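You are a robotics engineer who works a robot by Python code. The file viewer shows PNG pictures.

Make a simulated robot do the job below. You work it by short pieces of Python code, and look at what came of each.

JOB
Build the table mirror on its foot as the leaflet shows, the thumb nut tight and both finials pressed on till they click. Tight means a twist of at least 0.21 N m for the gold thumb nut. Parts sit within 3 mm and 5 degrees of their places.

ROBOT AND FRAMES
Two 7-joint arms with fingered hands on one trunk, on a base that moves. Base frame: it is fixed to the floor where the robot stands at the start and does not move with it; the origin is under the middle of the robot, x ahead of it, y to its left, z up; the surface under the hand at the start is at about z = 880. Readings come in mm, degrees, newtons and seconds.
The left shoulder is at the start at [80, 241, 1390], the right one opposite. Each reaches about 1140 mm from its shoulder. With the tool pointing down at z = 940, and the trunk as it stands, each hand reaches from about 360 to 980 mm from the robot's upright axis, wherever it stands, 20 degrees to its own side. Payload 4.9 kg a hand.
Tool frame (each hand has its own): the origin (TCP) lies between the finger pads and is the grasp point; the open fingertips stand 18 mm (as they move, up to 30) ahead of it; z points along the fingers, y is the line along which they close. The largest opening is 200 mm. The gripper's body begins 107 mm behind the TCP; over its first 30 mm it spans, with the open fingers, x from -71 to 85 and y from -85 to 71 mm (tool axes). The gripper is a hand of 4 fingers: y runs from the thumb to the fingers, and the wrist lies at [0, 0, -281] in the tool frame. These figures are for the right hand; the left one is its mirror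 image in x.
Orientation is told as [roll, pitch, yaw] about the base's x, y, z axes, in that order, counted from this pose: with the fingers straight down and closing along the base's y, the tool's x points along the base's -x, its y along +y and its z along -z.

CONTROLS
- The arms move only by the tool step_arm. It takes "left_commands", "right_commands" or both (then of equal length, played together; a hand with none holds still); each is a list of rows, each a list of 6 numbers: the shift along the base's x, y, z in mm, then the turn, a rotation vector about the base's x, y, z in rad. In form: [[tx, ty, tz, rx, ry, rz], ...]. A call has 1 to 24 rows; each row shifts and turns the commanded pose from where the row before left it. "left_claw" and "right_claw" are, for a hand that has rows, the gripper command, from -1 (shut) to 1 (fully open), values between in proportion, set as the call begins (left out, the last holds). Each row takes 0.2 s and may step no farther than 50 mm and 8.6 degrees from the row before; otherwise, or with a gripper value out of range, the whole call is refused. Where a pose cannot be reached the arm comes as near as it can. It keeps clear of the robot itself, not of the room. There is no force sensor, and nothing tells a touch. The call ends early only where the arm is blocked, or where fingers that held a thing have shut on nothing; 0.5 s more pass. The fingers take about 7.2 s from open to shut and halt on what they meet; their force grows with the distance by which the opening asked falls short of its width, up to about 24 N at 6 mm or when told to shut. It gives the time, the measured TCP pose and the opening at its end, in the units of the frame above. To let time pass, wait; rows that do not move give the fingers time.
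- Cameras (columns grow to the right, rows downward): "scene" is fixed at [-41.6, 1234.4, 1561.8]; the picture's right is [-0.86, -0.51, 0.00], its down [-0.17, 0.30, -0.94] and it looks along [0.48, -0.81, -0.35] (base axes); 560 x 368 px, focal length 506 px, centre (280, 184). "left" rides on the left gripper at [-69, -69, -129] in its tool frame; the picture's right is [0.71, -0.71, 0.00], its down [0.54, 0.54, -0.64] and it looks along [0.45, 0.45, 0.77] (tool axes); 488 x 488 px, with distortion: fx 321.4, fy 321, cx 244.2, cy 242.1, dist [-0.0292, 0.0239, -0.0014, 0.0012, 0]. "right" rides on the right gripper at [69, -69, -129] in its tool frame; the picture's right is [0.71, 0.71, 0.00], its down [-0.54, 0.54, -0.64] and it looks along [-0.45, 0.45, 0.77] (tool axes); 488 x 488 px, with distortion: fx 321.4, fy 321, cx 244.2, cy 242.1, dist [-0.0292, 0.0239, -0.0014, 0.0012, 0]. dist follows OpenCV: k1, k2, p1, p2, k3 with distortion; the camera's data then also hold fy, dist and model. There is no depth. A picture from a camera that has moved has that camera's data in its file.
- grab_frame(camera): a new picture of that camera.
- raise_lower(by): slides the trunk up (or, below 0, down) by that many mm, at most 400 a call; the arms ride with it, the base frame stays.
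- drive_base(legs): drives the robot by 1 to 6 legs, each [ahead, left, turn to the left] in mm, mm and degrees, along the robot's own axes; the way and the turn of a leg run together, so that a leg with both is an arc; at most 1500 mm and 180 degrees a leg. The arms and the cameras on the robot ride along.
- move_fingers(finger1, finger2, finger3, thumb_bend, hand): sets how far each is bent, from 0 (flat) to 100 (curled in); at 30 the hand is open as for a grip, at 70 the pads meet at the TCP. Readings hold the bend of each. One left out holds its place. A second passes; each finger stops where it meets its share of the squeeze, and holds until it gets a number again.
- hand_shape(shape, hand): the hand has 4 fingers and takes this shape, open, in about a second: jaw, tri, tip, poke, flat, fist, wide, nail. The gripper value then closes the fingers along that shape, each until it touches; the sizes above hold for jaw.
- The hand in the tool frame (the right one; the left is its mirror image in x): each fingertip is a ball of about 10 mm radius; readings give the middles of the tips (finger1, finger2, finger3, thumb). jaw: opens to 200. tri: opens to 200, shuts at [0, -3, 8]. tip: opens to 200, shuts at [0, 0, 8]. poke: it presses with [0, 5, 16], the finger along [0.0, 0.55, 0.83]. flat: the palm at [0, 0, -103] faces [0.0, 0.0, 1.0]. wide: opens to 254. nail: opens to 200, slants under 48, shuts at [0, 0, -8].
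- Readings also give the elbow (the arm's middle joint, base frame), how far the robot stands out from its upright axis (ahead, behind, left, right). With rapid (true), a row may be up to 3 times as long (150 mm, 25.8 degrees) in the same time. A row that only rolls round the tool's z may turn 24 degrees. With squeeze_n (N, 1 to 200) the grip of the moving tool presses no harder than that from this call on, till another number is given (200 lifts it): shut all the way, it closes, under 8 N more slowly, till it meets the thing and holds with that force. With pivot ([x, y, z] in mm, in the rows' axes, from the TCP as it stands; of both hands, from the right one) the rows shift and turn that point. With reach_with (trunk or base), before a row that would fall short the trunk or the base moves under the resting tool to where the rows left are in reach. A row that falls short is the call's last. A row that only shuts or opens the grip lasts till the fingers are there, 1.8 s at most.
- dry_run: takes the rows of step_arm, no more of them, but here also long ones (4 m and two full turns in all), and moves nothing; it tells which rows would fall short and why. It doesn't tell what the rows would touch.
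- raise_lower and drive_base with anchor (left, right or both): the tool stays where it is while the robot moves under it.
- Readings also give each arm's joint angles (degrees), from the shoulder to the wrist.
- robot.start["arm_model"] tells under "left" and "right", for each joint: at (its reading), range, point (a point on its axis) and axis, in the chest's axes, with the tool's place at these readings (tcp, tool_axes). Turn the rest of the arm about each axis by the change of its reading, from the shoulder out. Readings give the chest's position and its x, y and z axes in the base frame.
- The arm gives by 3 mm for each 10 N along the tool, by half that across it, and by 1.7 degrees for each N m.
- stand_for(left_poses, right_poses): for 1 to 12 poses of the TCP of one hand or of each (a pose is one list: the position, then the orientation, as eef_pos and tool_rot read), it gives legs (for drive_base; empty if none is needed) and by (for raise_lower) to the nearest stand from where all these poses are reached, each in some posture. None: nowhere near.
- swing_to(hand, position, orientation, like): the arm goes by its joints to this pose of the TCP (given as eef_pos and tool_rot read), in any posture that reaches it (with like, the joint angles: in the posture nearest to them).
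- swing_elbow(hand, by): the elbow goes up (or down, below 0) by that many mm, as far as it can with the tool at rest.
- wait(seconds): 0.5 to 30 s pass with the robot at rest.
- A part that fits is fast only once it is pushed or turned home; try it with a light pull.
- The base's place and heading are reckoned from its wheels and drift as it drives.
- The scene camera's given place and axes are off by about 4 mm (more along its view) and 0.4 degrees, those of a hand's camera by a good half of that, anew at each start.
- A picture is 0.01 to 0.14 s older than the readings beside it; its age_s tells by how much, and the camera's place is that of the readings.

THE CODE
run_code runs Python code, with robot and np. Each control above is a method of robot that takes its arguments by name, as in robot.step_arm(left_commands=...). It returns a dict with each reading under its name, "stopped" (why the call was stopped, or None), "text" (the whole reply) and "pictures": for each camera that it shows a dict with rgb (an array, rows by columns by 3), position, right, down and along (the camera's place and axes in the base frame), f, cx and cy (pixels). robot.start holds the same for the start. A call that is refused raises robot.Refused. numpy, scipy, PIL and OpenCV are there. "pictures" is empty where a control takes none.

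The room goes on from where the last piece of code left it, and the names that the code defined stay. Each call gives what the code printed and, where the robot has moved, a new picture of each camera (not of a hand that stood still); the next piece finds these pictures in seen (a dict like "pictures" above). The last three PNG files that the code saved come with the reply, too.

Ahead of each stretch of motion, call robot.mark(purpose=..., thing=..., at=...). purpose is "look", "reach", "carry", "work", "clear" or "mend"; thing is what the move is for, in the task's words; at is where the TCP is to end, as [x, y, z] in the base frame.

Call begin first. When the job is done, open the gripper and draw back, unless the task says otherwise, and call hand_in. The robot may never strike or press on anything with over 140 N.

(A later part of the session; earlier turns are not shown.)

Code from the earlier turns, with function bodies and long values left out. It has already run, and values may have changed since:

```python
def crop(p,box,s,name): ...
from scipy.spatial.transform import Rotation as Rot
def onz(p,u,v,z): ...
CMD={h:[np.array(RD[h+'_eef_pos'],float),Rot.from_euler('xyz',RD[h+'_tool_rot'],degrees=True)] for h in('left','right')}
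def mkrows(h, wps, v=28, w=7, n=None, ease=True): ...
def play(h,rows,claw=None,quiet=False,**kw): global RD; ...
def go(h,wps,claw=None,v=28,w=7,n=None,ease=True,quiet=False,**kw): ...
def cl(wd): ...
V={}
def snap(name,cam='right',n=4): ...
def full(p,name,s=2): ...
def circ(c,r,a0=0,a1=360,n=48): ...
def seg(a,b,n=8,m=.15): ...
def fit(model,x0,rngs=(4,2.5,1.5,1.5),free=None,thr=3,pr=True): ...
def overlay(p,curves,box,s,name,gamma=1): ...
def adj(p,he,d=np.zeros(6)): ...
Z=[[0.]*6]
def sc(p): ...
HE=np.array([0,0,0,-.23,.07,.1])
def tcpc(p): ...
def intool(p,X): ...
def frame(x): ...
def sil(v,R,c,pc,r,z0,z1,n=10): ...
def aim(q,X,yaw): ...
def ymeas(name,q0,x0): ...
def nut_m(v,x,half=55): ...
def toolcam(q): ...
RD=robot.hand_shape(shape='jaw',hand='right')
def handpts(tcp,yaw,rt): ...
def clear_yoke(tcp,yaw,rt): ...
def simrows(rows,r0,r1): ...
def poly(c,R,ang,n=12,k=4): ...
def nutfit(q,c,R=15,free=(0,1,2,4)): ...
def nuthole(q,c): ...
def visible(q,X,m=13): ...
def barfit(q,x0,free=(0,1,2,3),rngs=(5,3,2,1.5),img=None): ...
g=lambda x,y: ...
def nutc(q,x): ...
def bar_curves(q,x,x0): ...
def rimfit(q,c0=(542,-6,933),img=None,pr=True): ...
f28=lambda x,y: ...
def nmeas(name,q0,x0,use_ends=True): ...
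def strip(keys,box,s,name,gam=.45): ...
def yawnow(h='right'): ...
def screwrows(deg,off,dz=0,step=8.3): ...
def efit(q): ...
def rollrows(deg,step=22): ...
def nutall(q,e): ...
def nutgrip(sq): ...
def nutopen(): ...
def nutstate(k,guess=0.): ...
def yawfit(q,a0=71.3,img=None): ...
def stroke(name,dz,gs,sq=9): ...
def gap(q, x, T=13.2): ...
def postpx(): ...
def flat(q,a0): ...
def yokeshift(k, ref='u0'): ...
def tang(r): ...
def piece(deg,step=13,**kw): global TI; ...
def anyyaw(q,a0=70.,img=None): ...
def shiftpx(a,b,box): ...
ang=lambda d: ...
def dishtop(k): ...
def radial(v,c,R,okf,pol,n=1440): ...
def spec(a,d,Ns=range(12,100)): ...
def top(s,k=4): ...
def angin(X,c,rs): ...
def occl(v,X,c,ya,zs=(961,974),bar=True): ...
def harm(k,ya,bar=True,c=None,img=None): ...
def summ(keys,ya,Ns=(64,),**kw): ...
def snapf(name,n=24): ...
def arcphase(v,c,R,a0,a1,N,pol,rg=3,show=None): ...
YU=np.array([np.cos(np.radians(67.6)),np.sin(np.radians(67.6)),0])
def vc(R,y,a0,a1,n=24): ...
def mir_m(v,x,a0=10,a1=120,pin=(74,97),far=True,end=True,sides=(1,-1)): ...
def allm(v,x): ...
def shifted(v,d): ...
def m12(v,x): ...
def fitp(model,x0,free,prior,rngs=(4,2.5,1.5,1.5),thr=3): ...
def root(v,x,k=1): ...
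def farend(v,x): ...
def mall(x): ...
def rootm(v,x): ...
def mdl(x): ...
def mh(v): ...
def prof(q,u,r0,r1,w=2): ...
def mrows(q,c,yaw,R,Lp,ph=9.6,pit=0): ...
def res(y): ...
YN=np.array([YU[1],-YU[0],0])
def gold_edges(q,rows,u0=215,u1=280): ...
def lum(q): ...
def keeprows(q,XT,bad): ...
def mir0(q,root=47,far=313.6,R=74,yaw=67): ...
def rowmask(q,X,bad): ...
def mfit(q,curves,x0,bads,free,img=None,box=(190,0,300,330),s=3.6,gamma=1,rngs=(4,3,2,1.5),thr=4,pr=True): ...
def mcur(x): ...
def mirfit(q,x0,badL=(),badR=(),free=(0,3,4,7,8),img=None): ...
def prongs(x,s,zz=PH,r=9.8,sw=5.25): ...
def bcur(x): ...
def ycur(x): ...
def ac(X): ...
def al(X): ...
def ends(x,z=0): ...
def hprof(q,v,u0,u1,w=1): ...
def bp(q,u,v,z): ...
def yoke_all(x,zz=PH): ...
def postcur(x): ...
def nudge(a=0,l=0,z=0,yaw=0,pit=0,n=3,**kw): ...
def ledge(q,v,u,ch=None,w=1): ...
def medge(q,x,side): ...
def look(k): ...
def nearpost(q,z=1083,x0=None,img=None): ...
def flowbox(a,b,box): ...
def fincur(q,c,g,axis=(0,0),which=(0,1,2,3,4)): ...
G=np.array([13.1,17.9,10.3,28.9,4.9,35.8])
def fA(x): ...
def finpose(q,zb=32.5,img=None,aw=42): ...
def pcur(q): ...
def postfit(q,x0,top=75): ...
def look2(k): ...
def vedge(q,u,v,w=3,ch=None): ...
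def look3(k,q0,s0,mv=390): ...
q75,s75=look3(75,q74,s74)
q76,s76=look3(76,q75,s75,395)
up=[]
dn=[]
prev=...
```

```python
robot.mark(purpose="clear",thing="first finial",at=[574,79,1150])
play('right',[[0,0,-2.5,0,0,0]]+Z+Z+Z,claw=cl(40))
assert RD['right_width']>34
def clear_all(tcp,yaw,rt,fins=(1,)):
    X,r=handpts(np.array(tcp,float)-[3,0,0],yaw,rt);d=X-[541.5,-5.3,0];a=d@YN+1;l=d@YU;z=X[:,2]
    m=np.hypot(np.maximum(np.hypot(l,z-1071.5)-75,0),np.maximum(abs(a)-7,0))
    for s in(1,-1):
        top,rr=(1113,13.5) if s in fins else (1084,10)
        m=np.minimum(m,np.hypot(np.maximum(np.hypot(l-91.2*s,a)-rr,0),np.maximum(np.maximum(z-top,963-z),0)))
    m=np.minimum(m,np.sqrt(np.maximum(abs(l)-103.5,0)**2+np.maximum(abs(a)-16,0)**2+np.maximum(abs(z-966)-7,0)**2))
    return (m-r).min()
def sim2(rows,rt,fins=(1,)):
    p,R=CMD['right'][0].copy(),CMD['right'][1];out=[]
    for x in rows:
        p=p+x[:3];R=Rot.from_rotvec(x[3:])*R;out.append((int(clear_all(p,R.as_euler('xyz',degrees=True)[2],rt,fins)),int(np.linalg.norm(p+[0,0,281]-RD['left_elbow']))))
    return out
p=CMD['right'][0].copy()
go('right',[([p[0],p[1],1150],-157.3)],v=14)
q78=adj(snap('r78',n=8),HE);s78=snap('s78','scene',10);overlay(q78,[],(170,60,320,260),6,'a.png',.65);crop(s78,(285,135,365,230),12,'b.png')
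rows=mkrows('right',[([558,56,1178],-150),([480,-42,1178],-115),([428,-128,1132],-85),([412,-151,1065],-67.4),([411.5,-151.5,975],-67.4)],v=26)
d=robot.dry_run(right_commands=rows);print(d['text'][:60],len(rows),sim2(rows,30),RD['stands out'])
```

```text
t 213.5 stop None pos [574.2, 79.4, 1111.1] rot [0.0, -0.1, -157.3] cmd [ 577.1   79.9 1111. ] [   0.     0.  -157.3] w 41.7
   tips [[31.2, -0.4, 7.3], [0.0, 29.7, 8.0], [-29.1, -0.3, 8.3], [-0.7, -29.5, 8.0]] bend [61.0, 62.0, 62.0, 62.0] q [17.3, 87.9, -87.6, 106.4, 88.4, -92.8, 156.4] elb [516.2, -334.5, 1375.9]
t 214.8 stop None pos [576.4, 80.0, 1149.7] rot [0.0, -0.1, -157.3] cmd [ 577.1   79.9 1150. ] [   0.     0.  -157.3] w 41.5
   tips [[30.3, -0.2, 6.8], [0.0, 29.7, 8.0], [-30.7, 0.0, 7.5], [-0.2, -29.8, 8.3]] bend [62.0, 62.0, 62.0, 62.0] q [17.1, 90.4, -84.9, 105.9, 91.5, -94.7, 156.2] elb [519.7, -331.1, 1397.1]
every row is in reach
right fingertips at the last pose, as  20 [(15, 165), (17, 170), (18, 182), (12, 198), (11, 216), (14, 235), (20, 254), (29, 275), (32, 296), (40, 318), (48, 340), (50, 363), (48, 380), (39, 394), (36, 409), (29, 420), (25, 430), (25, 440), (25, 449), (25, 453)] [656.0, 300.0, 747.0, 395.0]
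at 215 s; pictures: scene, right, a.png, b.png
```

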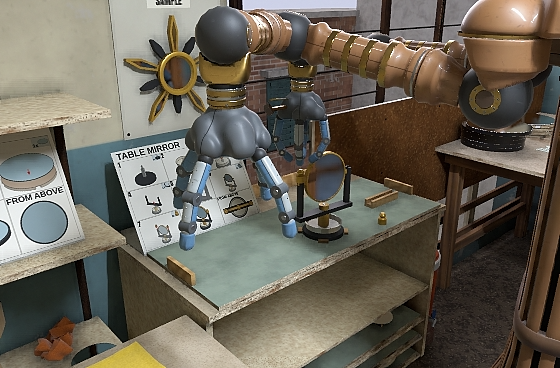

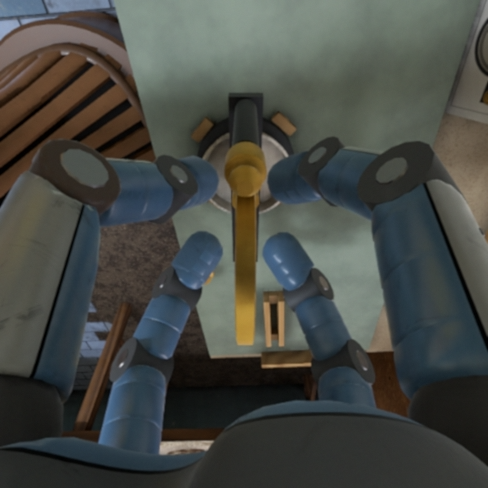

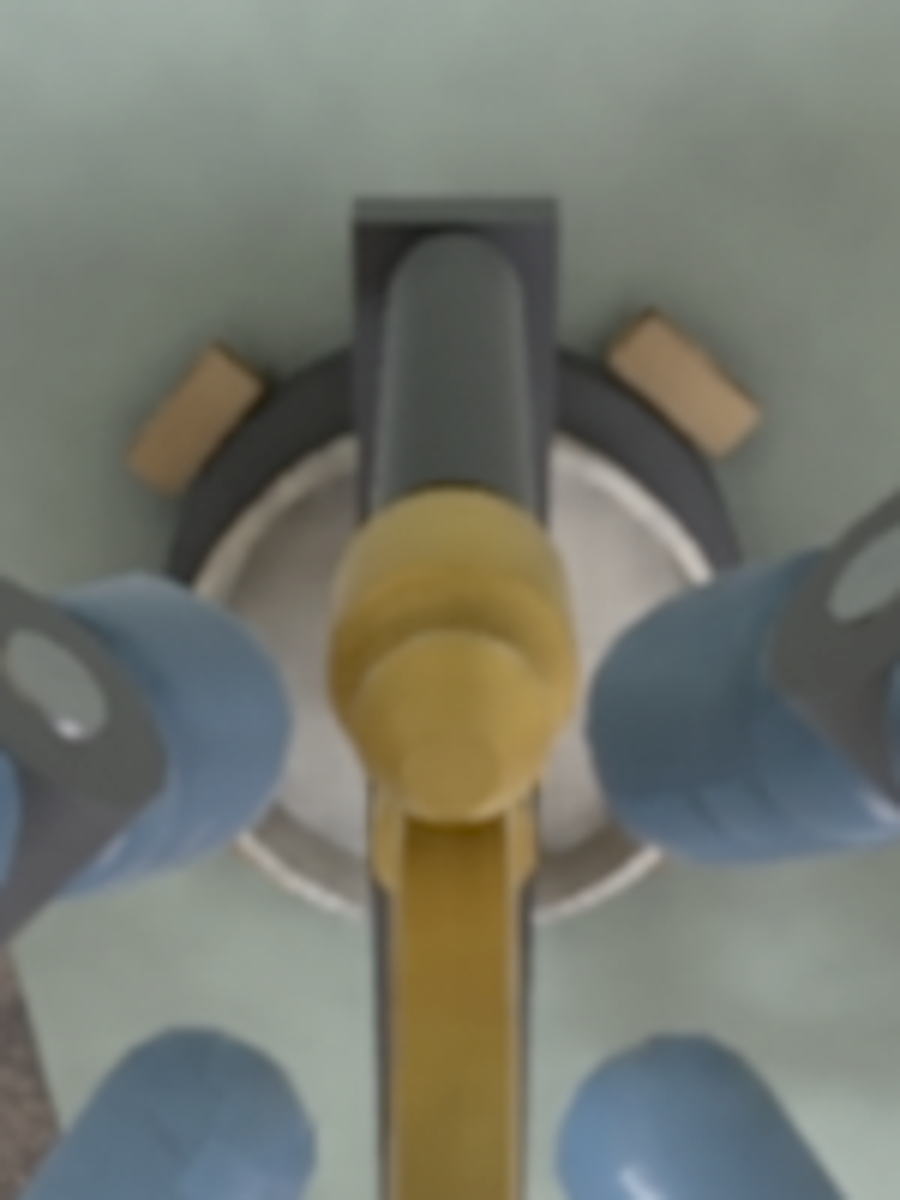

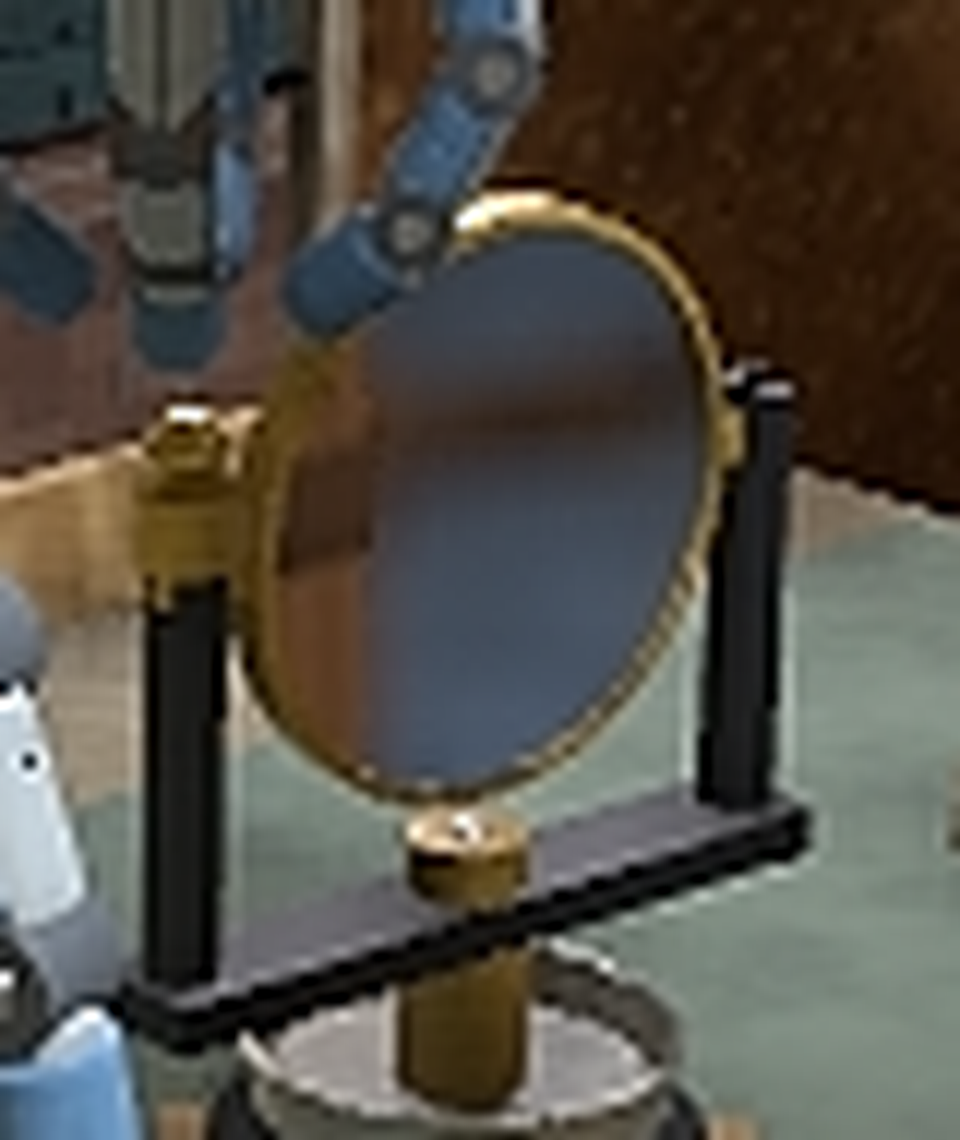

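```python
robot.mark(purpose="reach",thing="second finial",at=[408.5,-152,930])
rows=mkrows('right',[([562,58,1185],-151),([482,-40,1185],-115),([428,-128,1135],-85),([412,-151,1065],-67.4),([411.5,-151.5,972],-67.4)],v=27)
d=robot.dry_run(right_commands=rows);print(d['text'][:60],len(rows),sim2(rows,30))
play('right',rows)
q79=adj(snap('r79',n=8),HE);full(q79,'a.png',2.5)
a=q79['rgb'].astype(float);g=(a[...,0]-a[...,2]>30)&(a[...,1]-a[...,2]>18);g[:100]=0;g[230:]=0;g[:,:200]=0;g[:,290:]=0;vv,uu=np.nonzero(g);print(uu.mean(),vv.mean(),len(uu))
cB=np.array(onz(q79,uu.mean(),vv.mean(),915));cB[2]=896.3
xB=fit(lambda x:[(q79,l) for l in fincur(q79,x[:3],G*1.012)],cB,free=[0,1],thr=1.5,rngs=(4,2.5,1.5,1.5))
overlay(q79,fincur(q79,xB,G*1.012),(200,120,290,210),10,'b.png',.8);print(tcpc(q79),aim(q79,xB+[0,0,32.5],-67.4))
```

```text
every row is in reach
right fingertips at the last pose, as  20 [(17, 165), (22, 169), (26, 179), (20, 195), (18, 212), (20, 231), (25, 250), (33, 270), (35, 291), (41, 314), (51, 337), (52, 360), (50, 379), (40, 393), (36, 408), (30, 420), (25, 430), (25, 441), (25, 450), (25, 455)]
t 219.7 stop None pos [409.3, -153.1, 972.0] rot [-0.1, 0.2, -67.5] cmd [ 411.5 -151.5  972. ] [  0.    0.  -67.4] w 41.5
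   tips [[30.3, -0.2, 6.8], [0.0, 29.7, 8.0], [-30.7, 0.0, 7.5], [-0.2, -29.8, 8.3]] bend [62.0, 62.0, 62.0, 62.0] q [53.5, 77.9, -108.4, 141.7, 68.0, -88.5, 68.0] elb [371.8, -566.5, 1280.6]
241.6058352402746 166.75514874141876 1748
fit [408.5, -152.59, 896.3] n 102 mad px 0.26
[ 409.3 -152.5  971.9] [ 412.2 -152.   928.9]
at 220 s; pictures: scene, right, a.png, b.png
```

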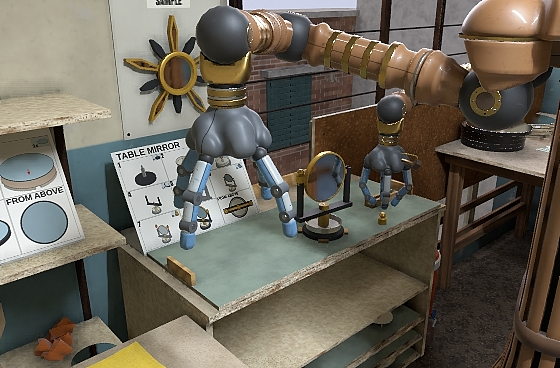

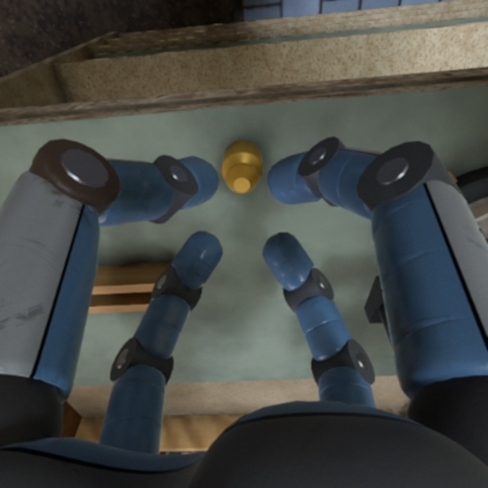

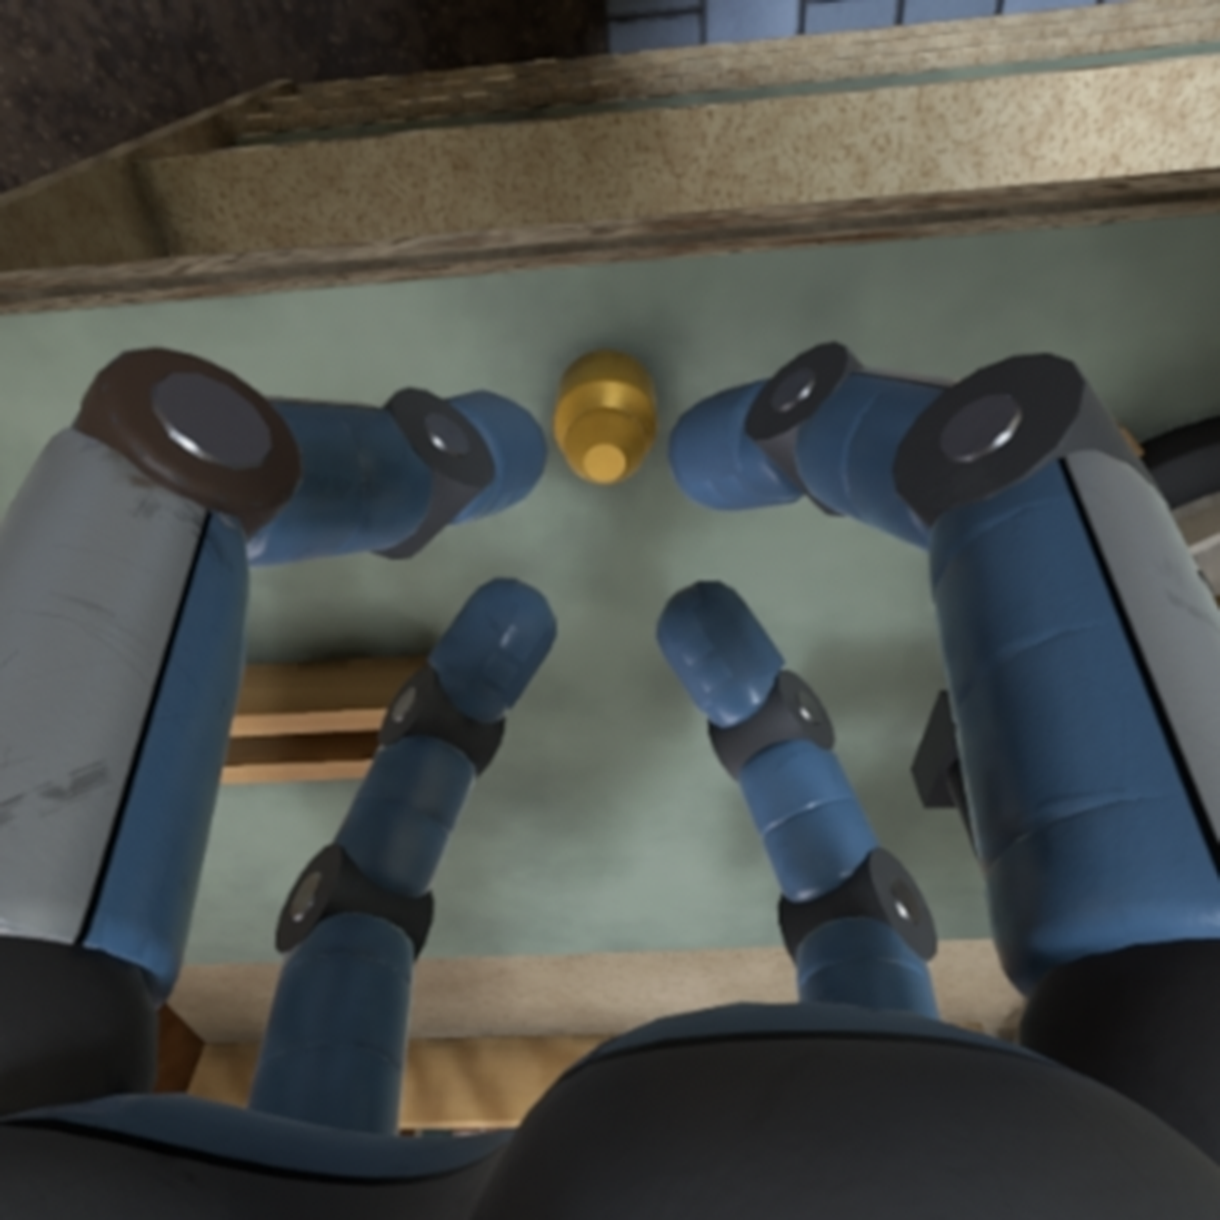

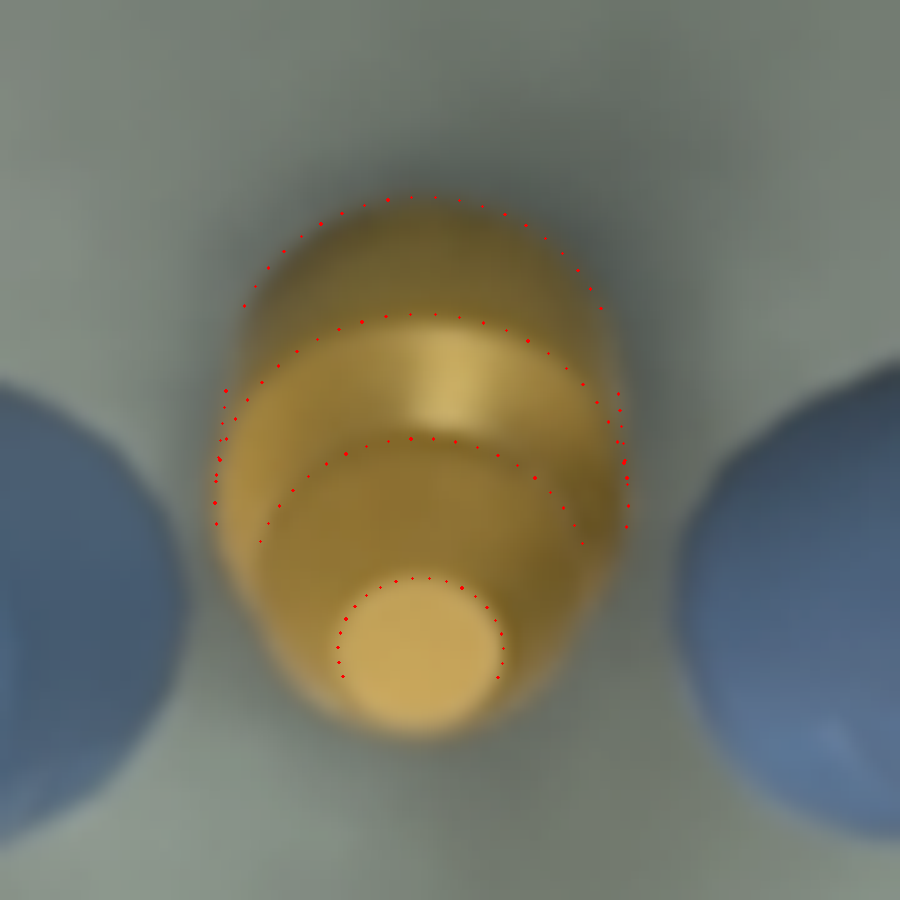

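```python
rows=mkrows('right',[([411.3,-152.7,928.4],-67.4)],v=14);print(sim2(rows,28))
play('right',rows,claw=cl(36))
q80=adj(snap('r80',n=8),HE)
x=fit(lambda x:[(q80,l) for l in fincur(q80,x[:3],G*1.012,which=(0,1,2,3))],xB,free=[0,1],thr=1.5,rngs=(6,4,2.5,1.5))
overlay(q80,fincur(q80,x,G*1.012),(170,140,320,290),7,'a.png',.8);e=intool(q80,x);print(e)
if np.hypot(e[0]-1.1,e[1]+.3)<2.2 and abs(e[2]-32.5)<2.5:
    play('right',Z,claw=-1,squeeze_n=16)
    q81=adj(snap('r81',n=8),HE);b,tp,C=finpose(q81);overlay(q81,C,(170,140,320,290),7,'b.png',.8)
```

```text
[(27, 456), (27, 460), (27, 465), (26, 471), (24, 476), (23, 478)]
t 221.3 stop None pos [409.0, -153.7, 929.3] rot [-0.1, 0.2, -67.5] cmd [ 411.3 -152.7  928.4] [  0.    0.  -67.4] w 34.8
   tips [[27.6, -0.4, 8.1], [0.0, 26.9, 8.0], [-27.2, 0.0, 8.1], [0.1, -27.8, 7.9]] bend [63.0, 63.0, 63.0, 63.0] q [53.9, 75.1, -113.8, 139.2, 62.3, -86.5, 66.8] elb [364.1, -565.9, 1255.9]
fit [408.28, -154.19, 896.3] n 76 mad px 0.42
[-0.9 -0.6 33.6]
t 222.9 stop None pos [408.9, -153.7, 929.4] rot [-0.1, 0.2, -67.5] cmd [ 411.3 -152.7  928.4] [  0.    0.  -67.4] w 13.6
   tips [[15.6, 0.5, 8.0], [1.0, 18.4, 7.7], [-17.0, 0.1, 8.6], [0.2, -13.7, 8.1]] bend [68.0, 67.0, 67.0, 68.0] q [53.9, 75.1, -113.8, 139.2, 62.3, -86.5, 66.8] elb [361.4, -565.7, 1256.4]
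fin bottom -66.9 -186.58 897.5 top -65.57 -186.55 r 5.09 tool [ 0.7  0.5 32.5] [-0.1  1.4 -3.3]
at 223 s; pictures: scene, right, a.png, b.png
```

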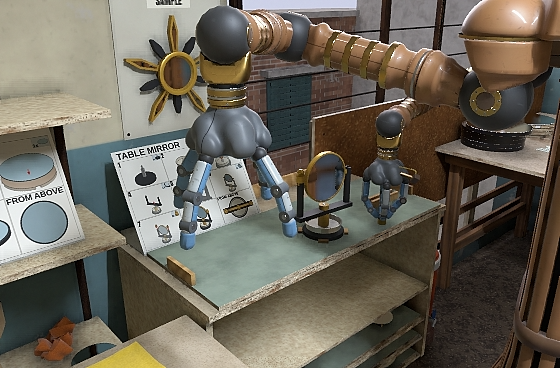

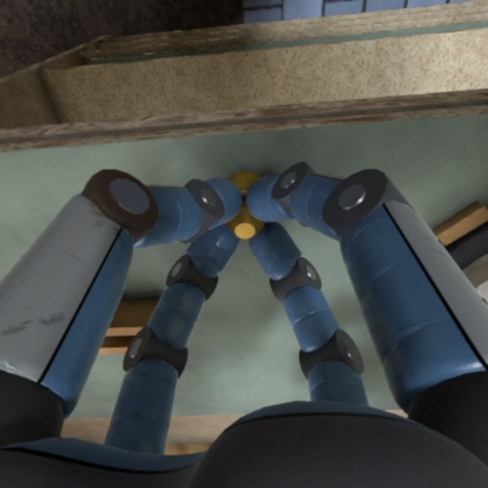

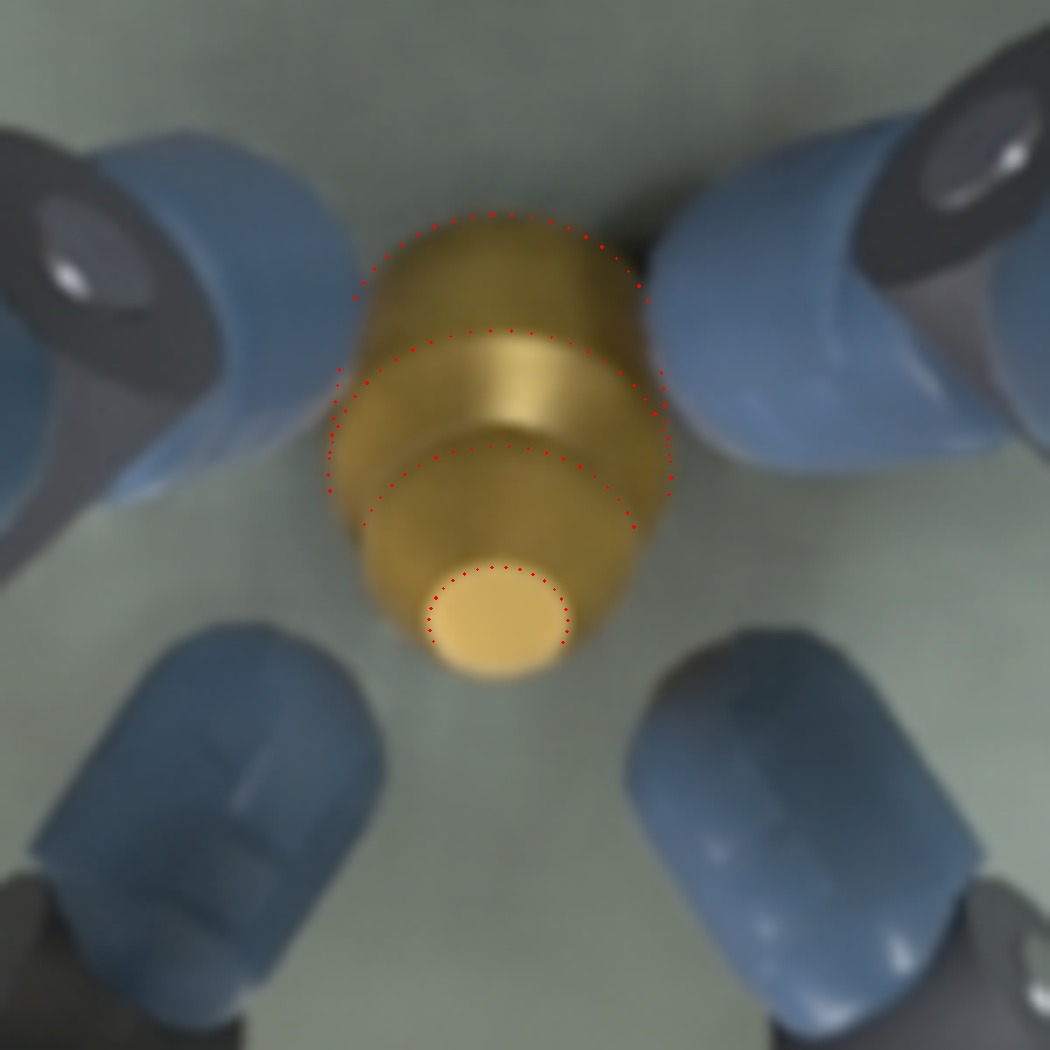

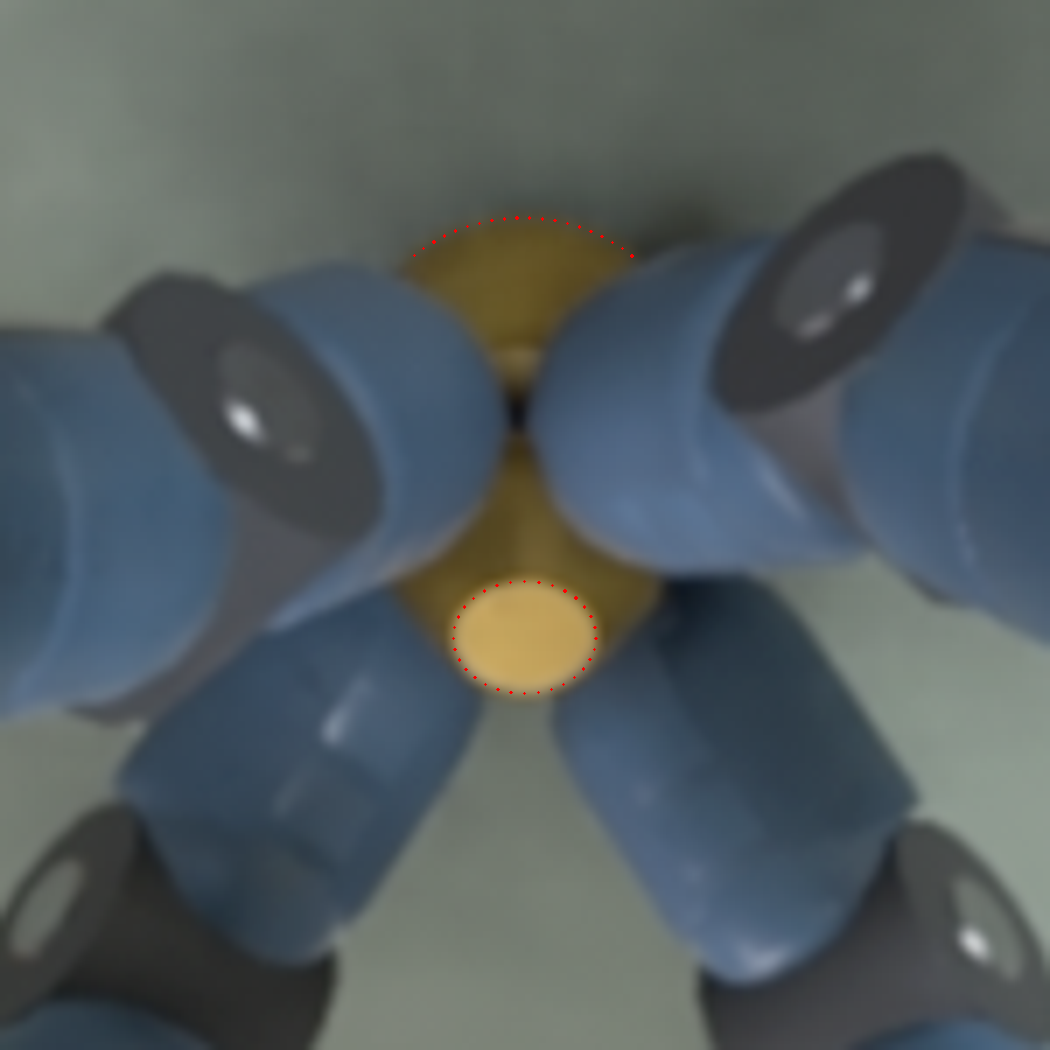

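```python
robot.mark(purpose="carry",thing="second finial",at=[506.5,-90,1111])
rows=[[0,0,3,0,0,0],[0,0,8,0,0,0]]
sav=CMD['right'][0].copy();CMD['right'][0]=sav+[0,0,11]
rows+=mkrows('right',[([413,-151.5,1040],-67.4),([440,-134,1112],-67.4),([478,-110,1146],-67.4),([502,-95,1146],-67.4),([509.5,-90.2,1139],-67.4)],v=23);CMD['right'][0]=sav
d=robot.dry_run(right_commands=rows);print(d['text'][:60],sim2(rows,17))
play('right',rows)
q82=adj(snap('r82',n=8),HE);s82=snap('s82','scene',10);b,tp,C=finpose(q82,32.1)
y0=np.r_[541.7,-5.0,973,67.9,0,0,15.9]
overlay(q82,C+prongs(y0,-1,110.5),(170,60,340,260),6,'a.png',.65);crop(s82,(320,130,380,200),16,'b.png');full(q82,'c.png',2)
```

```text
every row is in reach
right fingertips at the last pose, as  [(30, 476), (33, 472), (35, 467), (35, 458), (34, 447), (34, 437), (34, 427), (33, 415), (33, 402), (34, 390), (39, 378), (37, 363), (40, 349), (30, 335), (19, 326), (12, 323)]
t 226.5 stop None pos [506.9, -89.3, 1138.5] rot [-0.3, 0.1, -67.5] cmd [ 509.5  -90.2 1139. ] [  0.    0.  -67.4] w 13.7
   tips [[16.5, 1.3, 7.1], [1.0, 18.4, 7.7], [-17.0, 0.1, 8.6], [0.2, -13.7, 8.1]] bend [68.0, 67.0, 67.0, 68.0] q [40.3, 88.8, -83.8, 128.5, 92.9, -95.6, 65.7] elb [447.8, -497.7, 1377.6]
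fin bottom -0.68 -89.49 1107.2 top 0.9 -89.48 r 5.01 tool [ 1.1  0.2 32.1] [ 0.   1.2 -3.7]
at 226 s; pictures: scene, right, a.png, b.png, c.png
```

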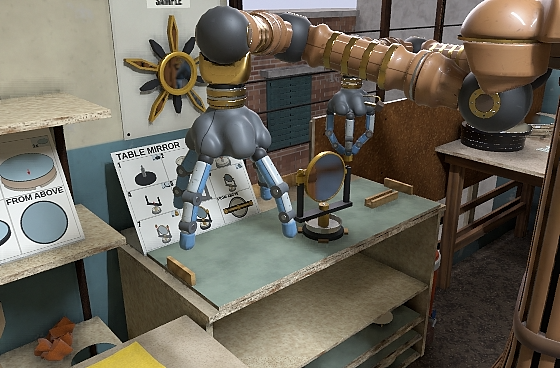

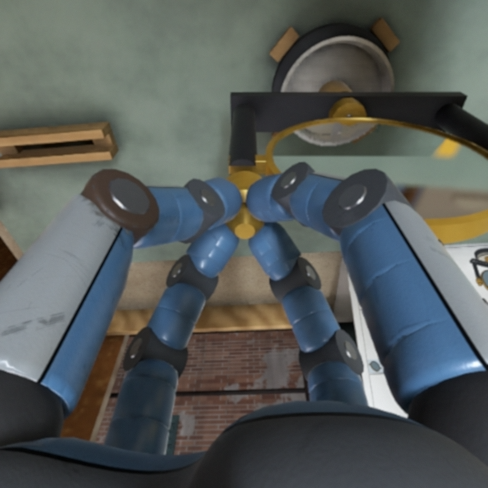

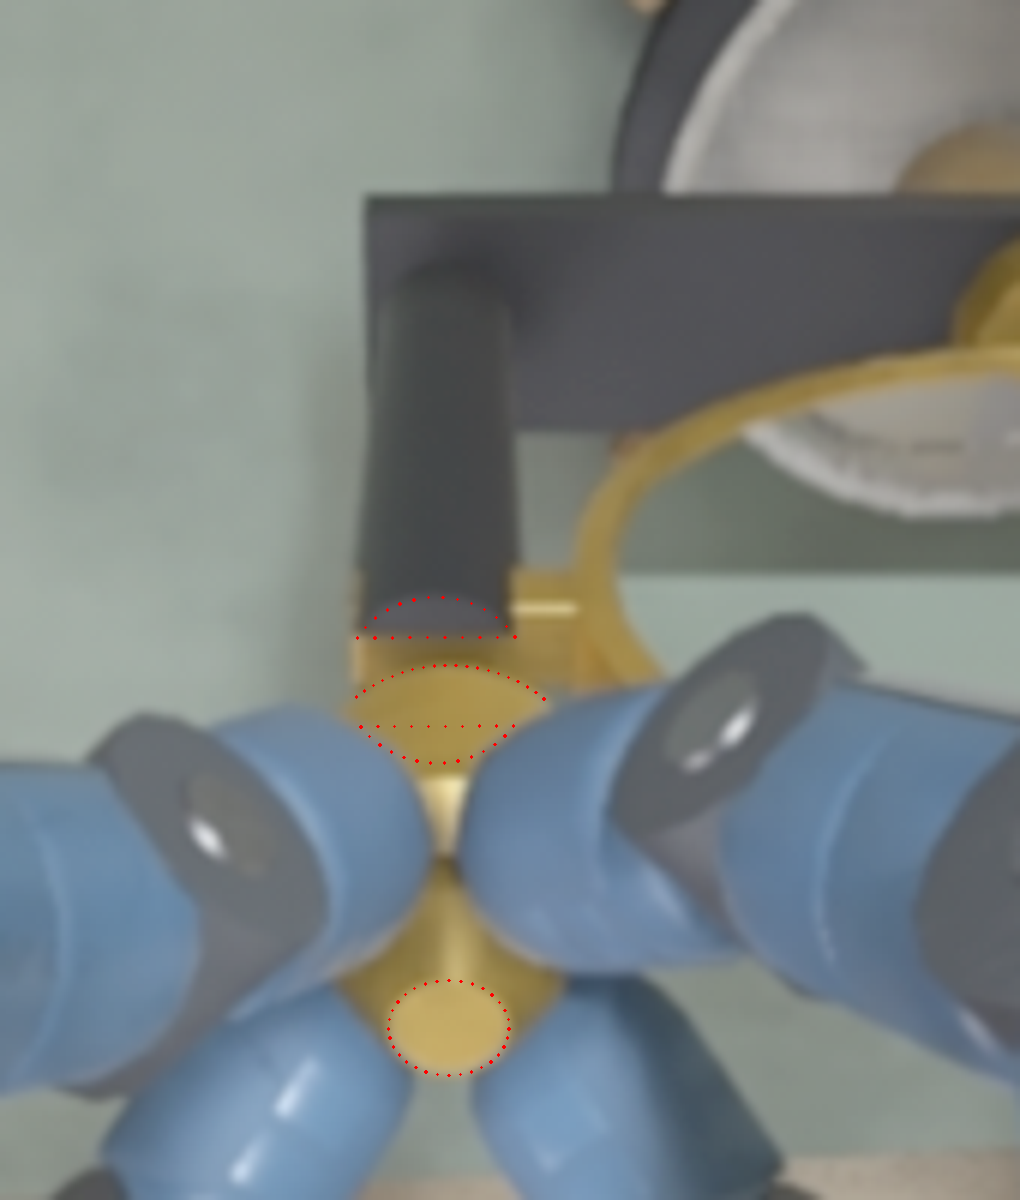

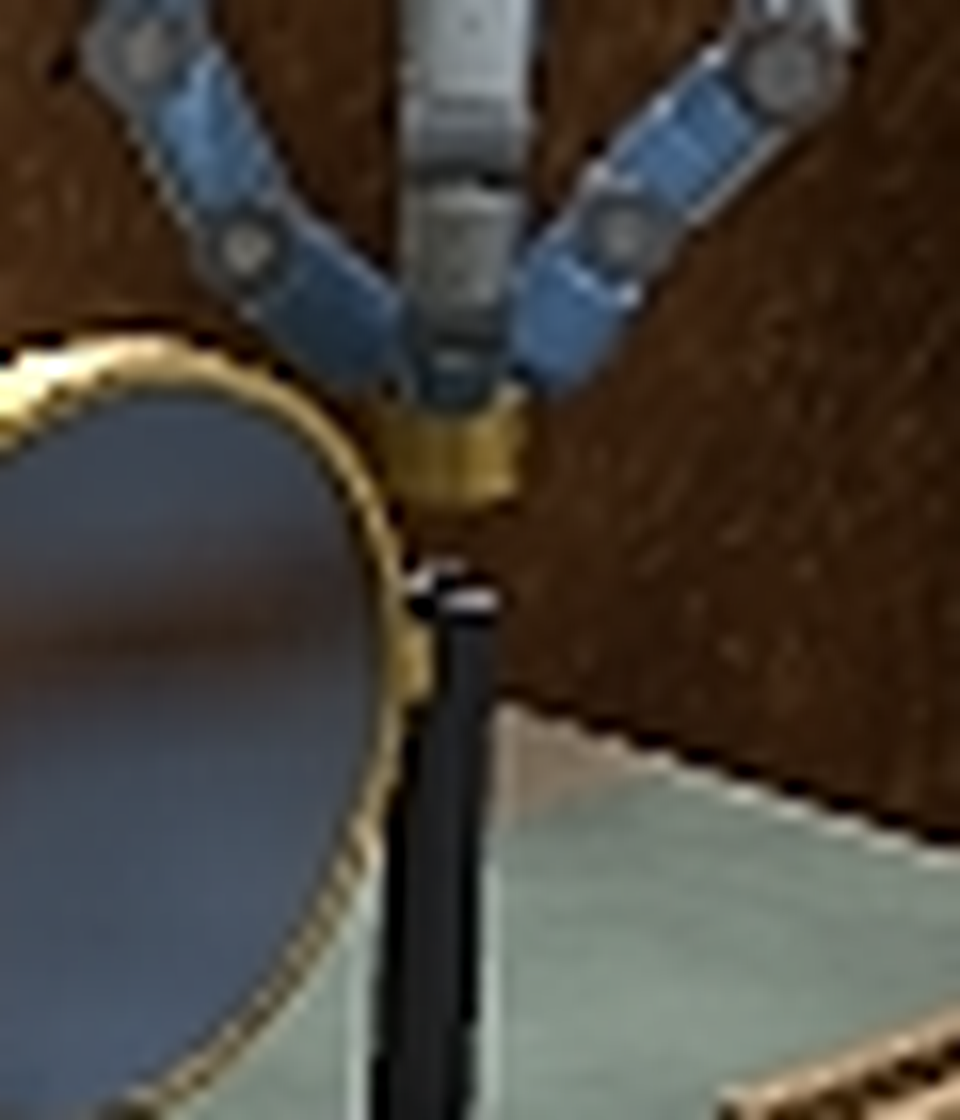

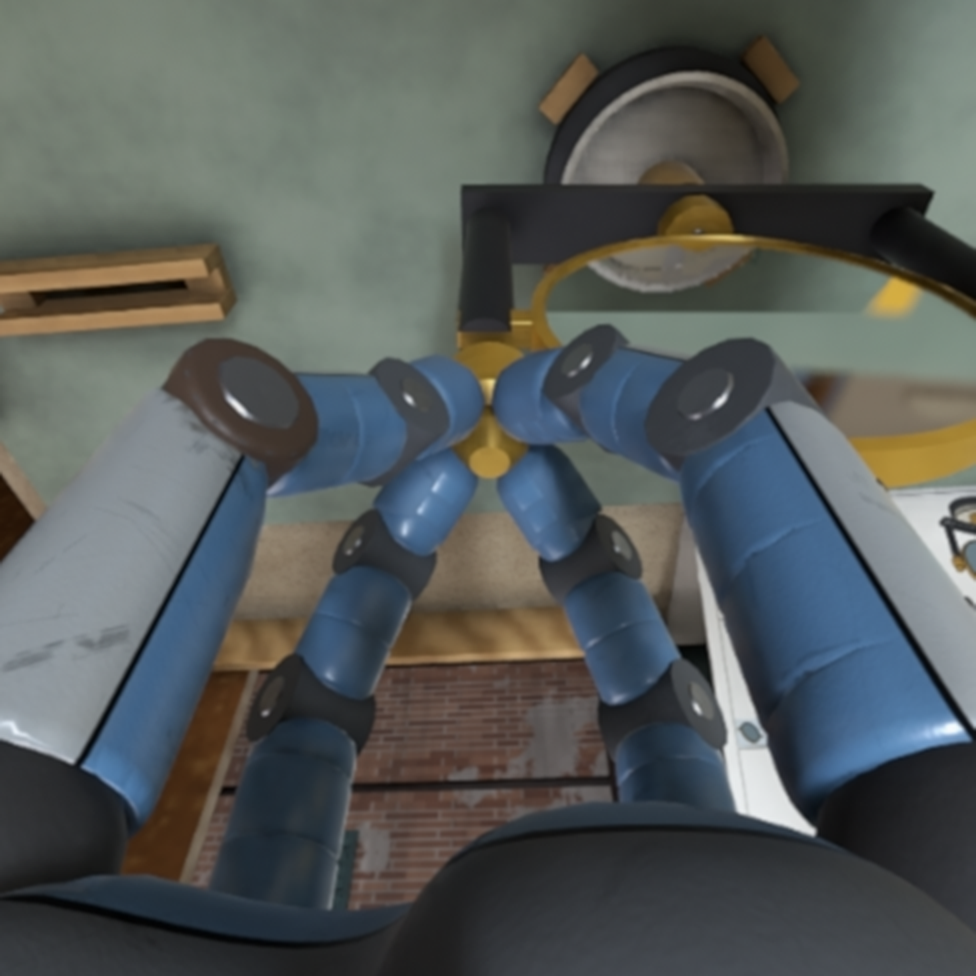

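```python
def post2(q,x0,top=85,pr=True):
    def f(x):
        F,Rm,c=frame(x);pc=np.array([-91.2,0])
        return [F(l) for l in sil(q,Rm,c,pc,9.8,48,top,14)]+[F(seg([-100,15.9,-13.4],[-66,15.9,-13.4],10,0)),F(seg([-48,15.9,-13.4],[-24,15.9,-13.4],8,0)),F(seg([55,15.9,-13.4],[100,15.9,-13.4],12,0)),F(seg([-103.1,14,0],[-103.1,-6,0],8,0)),F(seg([-77,-15.9,0],[-68,-15.9,0],6,0)),F(circ([0,0,-39.5],56.45,30,160,30))]
    y=mfit(lum(q),f,x0,[()]*12,(0,1,3,5),thr=1.5,rngs=(5,3,2,1.5));F,Rm,c=frame(y);PT=Rm@[-91.2,0,110.5]+c
    print('post top',round(ac(PT),2),round(al(PT),2),round(PT[2],2),'tcp',tcpc(q));return y,PT,f(y)
y82,PT,C2=post2(q82,y0)
nudge(1.0,-1.5,-20,n=6)
def look4(k):
    q=adj(snap('r%d'%k,n=8),HE);s=snap('s%d'%k,'scene',10);b,tp,C=finpose(q,32.1);y,PT,C2=post2(q,y82)
    overlay(q,C+C2,(190,80,320,245),7,'a.png',.65);crop(s,(332,148,364,184),28,'b.png')
    print('post cols',[round(float(ledge(q,160,u,w=2)[0]),2) for u in(229.5,259)])
    return q,s
q83,s83=look4(83)
```

```text
fit [542.02, -4.72, 973.0, 67.65, 0.0, -0.25, 15.9] n 102 mad px 0.16
post top 0.33 -90.94 1083.11 tcp [ 507.1  -88.8 1139.3]
t 228.1 stop None pos [508.9, -92.6, 1118.7] rot [-0.1, 0.0, -67.4] cmd [ 509.9  -92.  1119. ] [  0.    0.  -67.4] w 13.6
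   tips [[16.5, 1.3, 7.1], [1.0, 18.4, 7.7], [-17.0, 0.1, 8.6], [0.2, -13.7, 8.1]] bend [68.0, 67.0, 67.0, 68.0] q [40.9, 87.3, -85.9, 128.8, 90.3, -94.8, 65.3] elb [441.1, -501.3, 1366.2]
fin bottom 0.45 -93.43 1086.2 top 1.98 -93.46 r 5.02 tool [ 1.5 -0.2 32.1] [ 0.4  0.8 -3.7]
fit [540.61, -6.18, 973.0, 67.64, 0.0, -0.17, 15.9] n 102 mad px 0.22
post top -0.43 -92.69 1083.22 tcp [ 507.1  -93.1 1118.3]
post cols [230.72, 260.19]
at 228 s; pictures: scene, right, a.png, b.png
```

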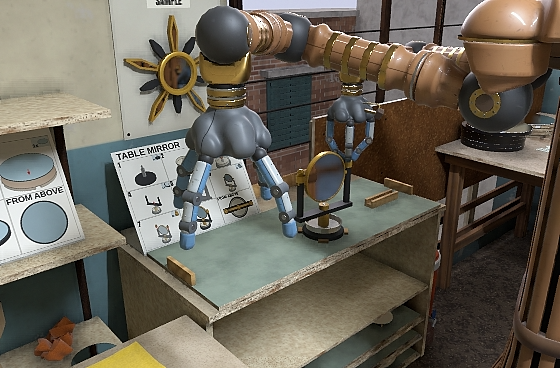

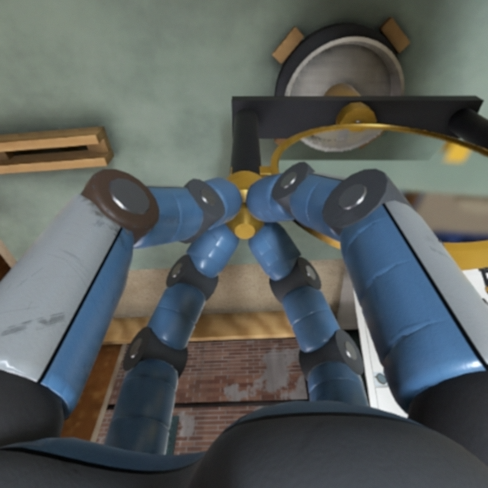

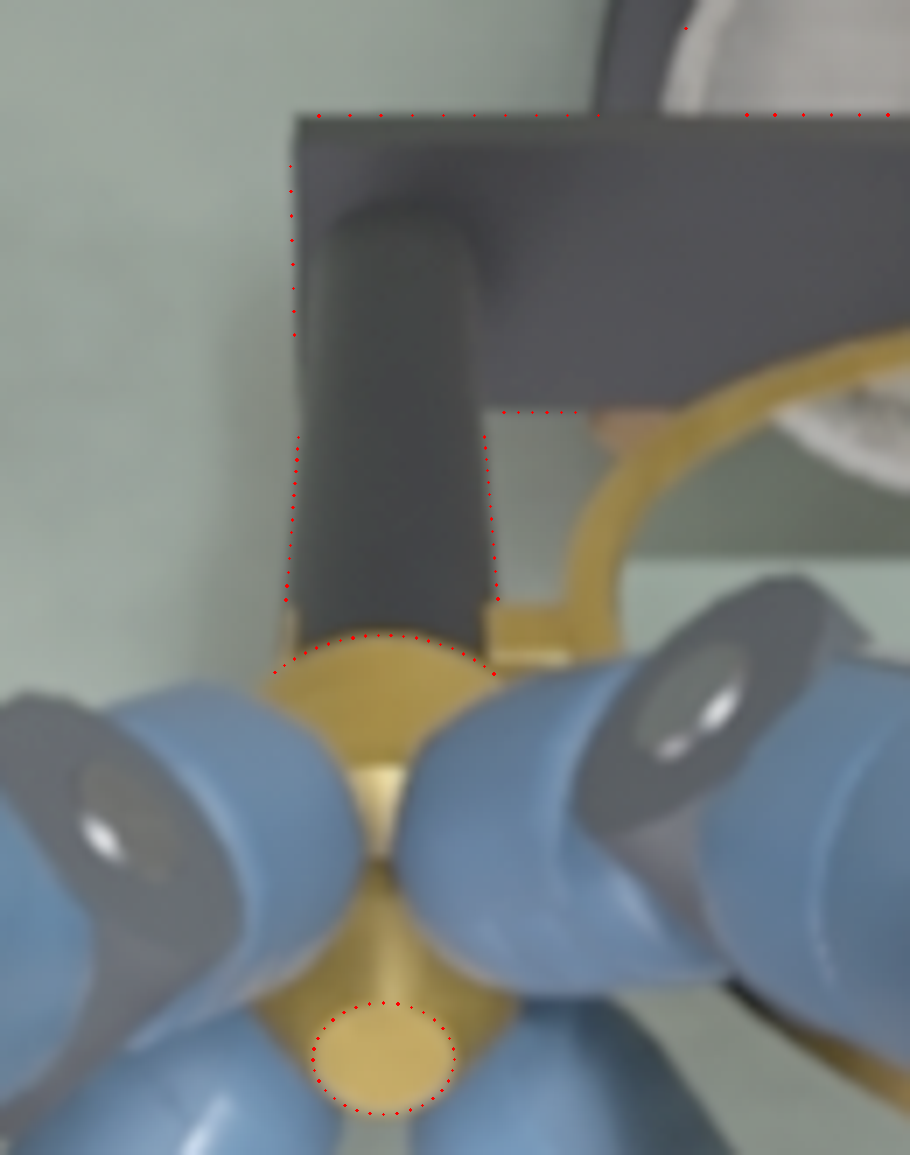

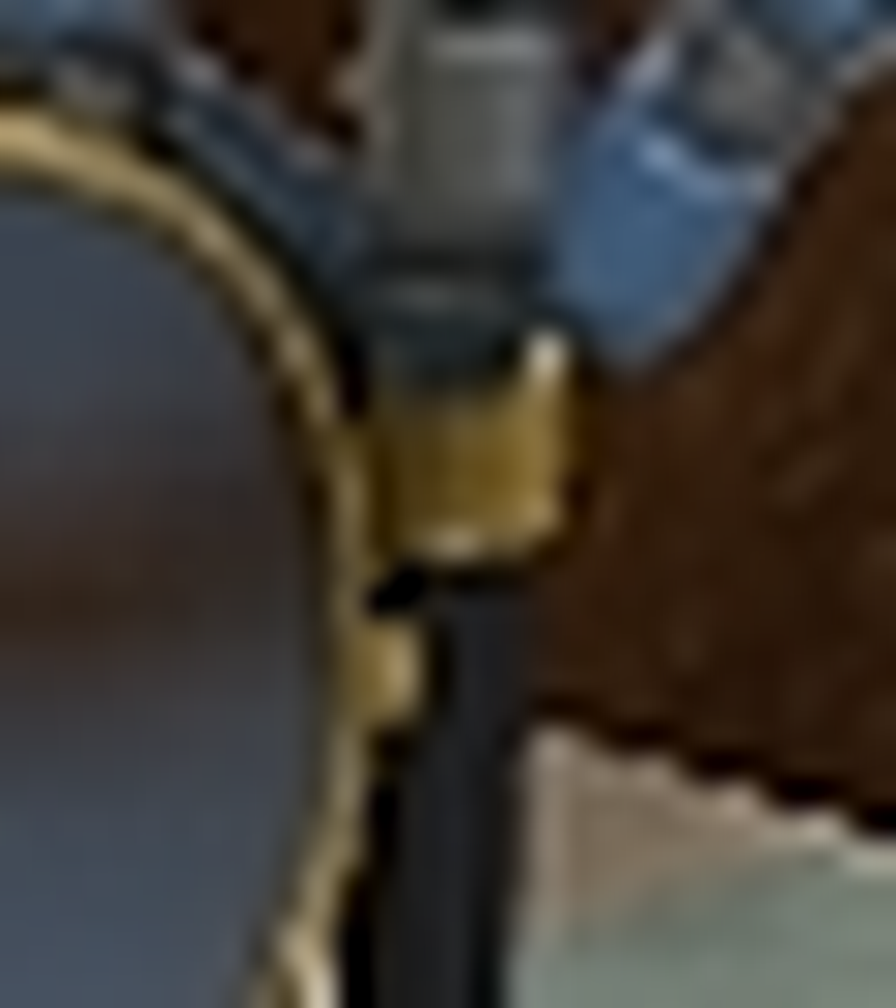

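```python
nudge(-.7,.55,-2,n=2)
q84,s84=look4(84)
print(flowbox(s83,s84,(350,146,366,162)),flowbox(q83,q84,(225,90,300,115)),flowbox(q83,q84,(225,150,280,169)))
```

```text
t 228.9 stop None pos [508.0, -91.2, 1116.5] rot [-0.1, 0.0, -67.4] cmd [ 509.4  -91.2 1117. ] [  0.    0.  -67.4] w 13.6
   tips [[16.4, 1.3, 7.6], [1.0, 18.4, 7.7], [-17.0, 0.1, 8.6], [0.2, -13.7, 8.1]] bend [68.0, 67.0, 67.0, 68.0] q [40.8, 87.1, -86.1, 128.7, 90.1, -94.8, 65.3] elb [444.9, -501.6, 1364.4]
fin bottom -0.09 -91.82 1084.1 top 1.43 -91.86 r 5.01 tool [ 1.7 -0.3 32.1] [ 0.6  0.7 -3.7]
fit [540.33, -5.02, 973.0, 67.71, 0.0, -0.21, 15.9] n 102 mad px 0.22
post top -1.01 -91.79 1083.17 tcp [ 507.4  -91.6 1116.2]
post cols [229.76, 259.03]
[-0.22, 0.55] [-0.84, 0.82] [-1.08, 1.19]
at 229 s; pictures: scene, a.png, b.png
```

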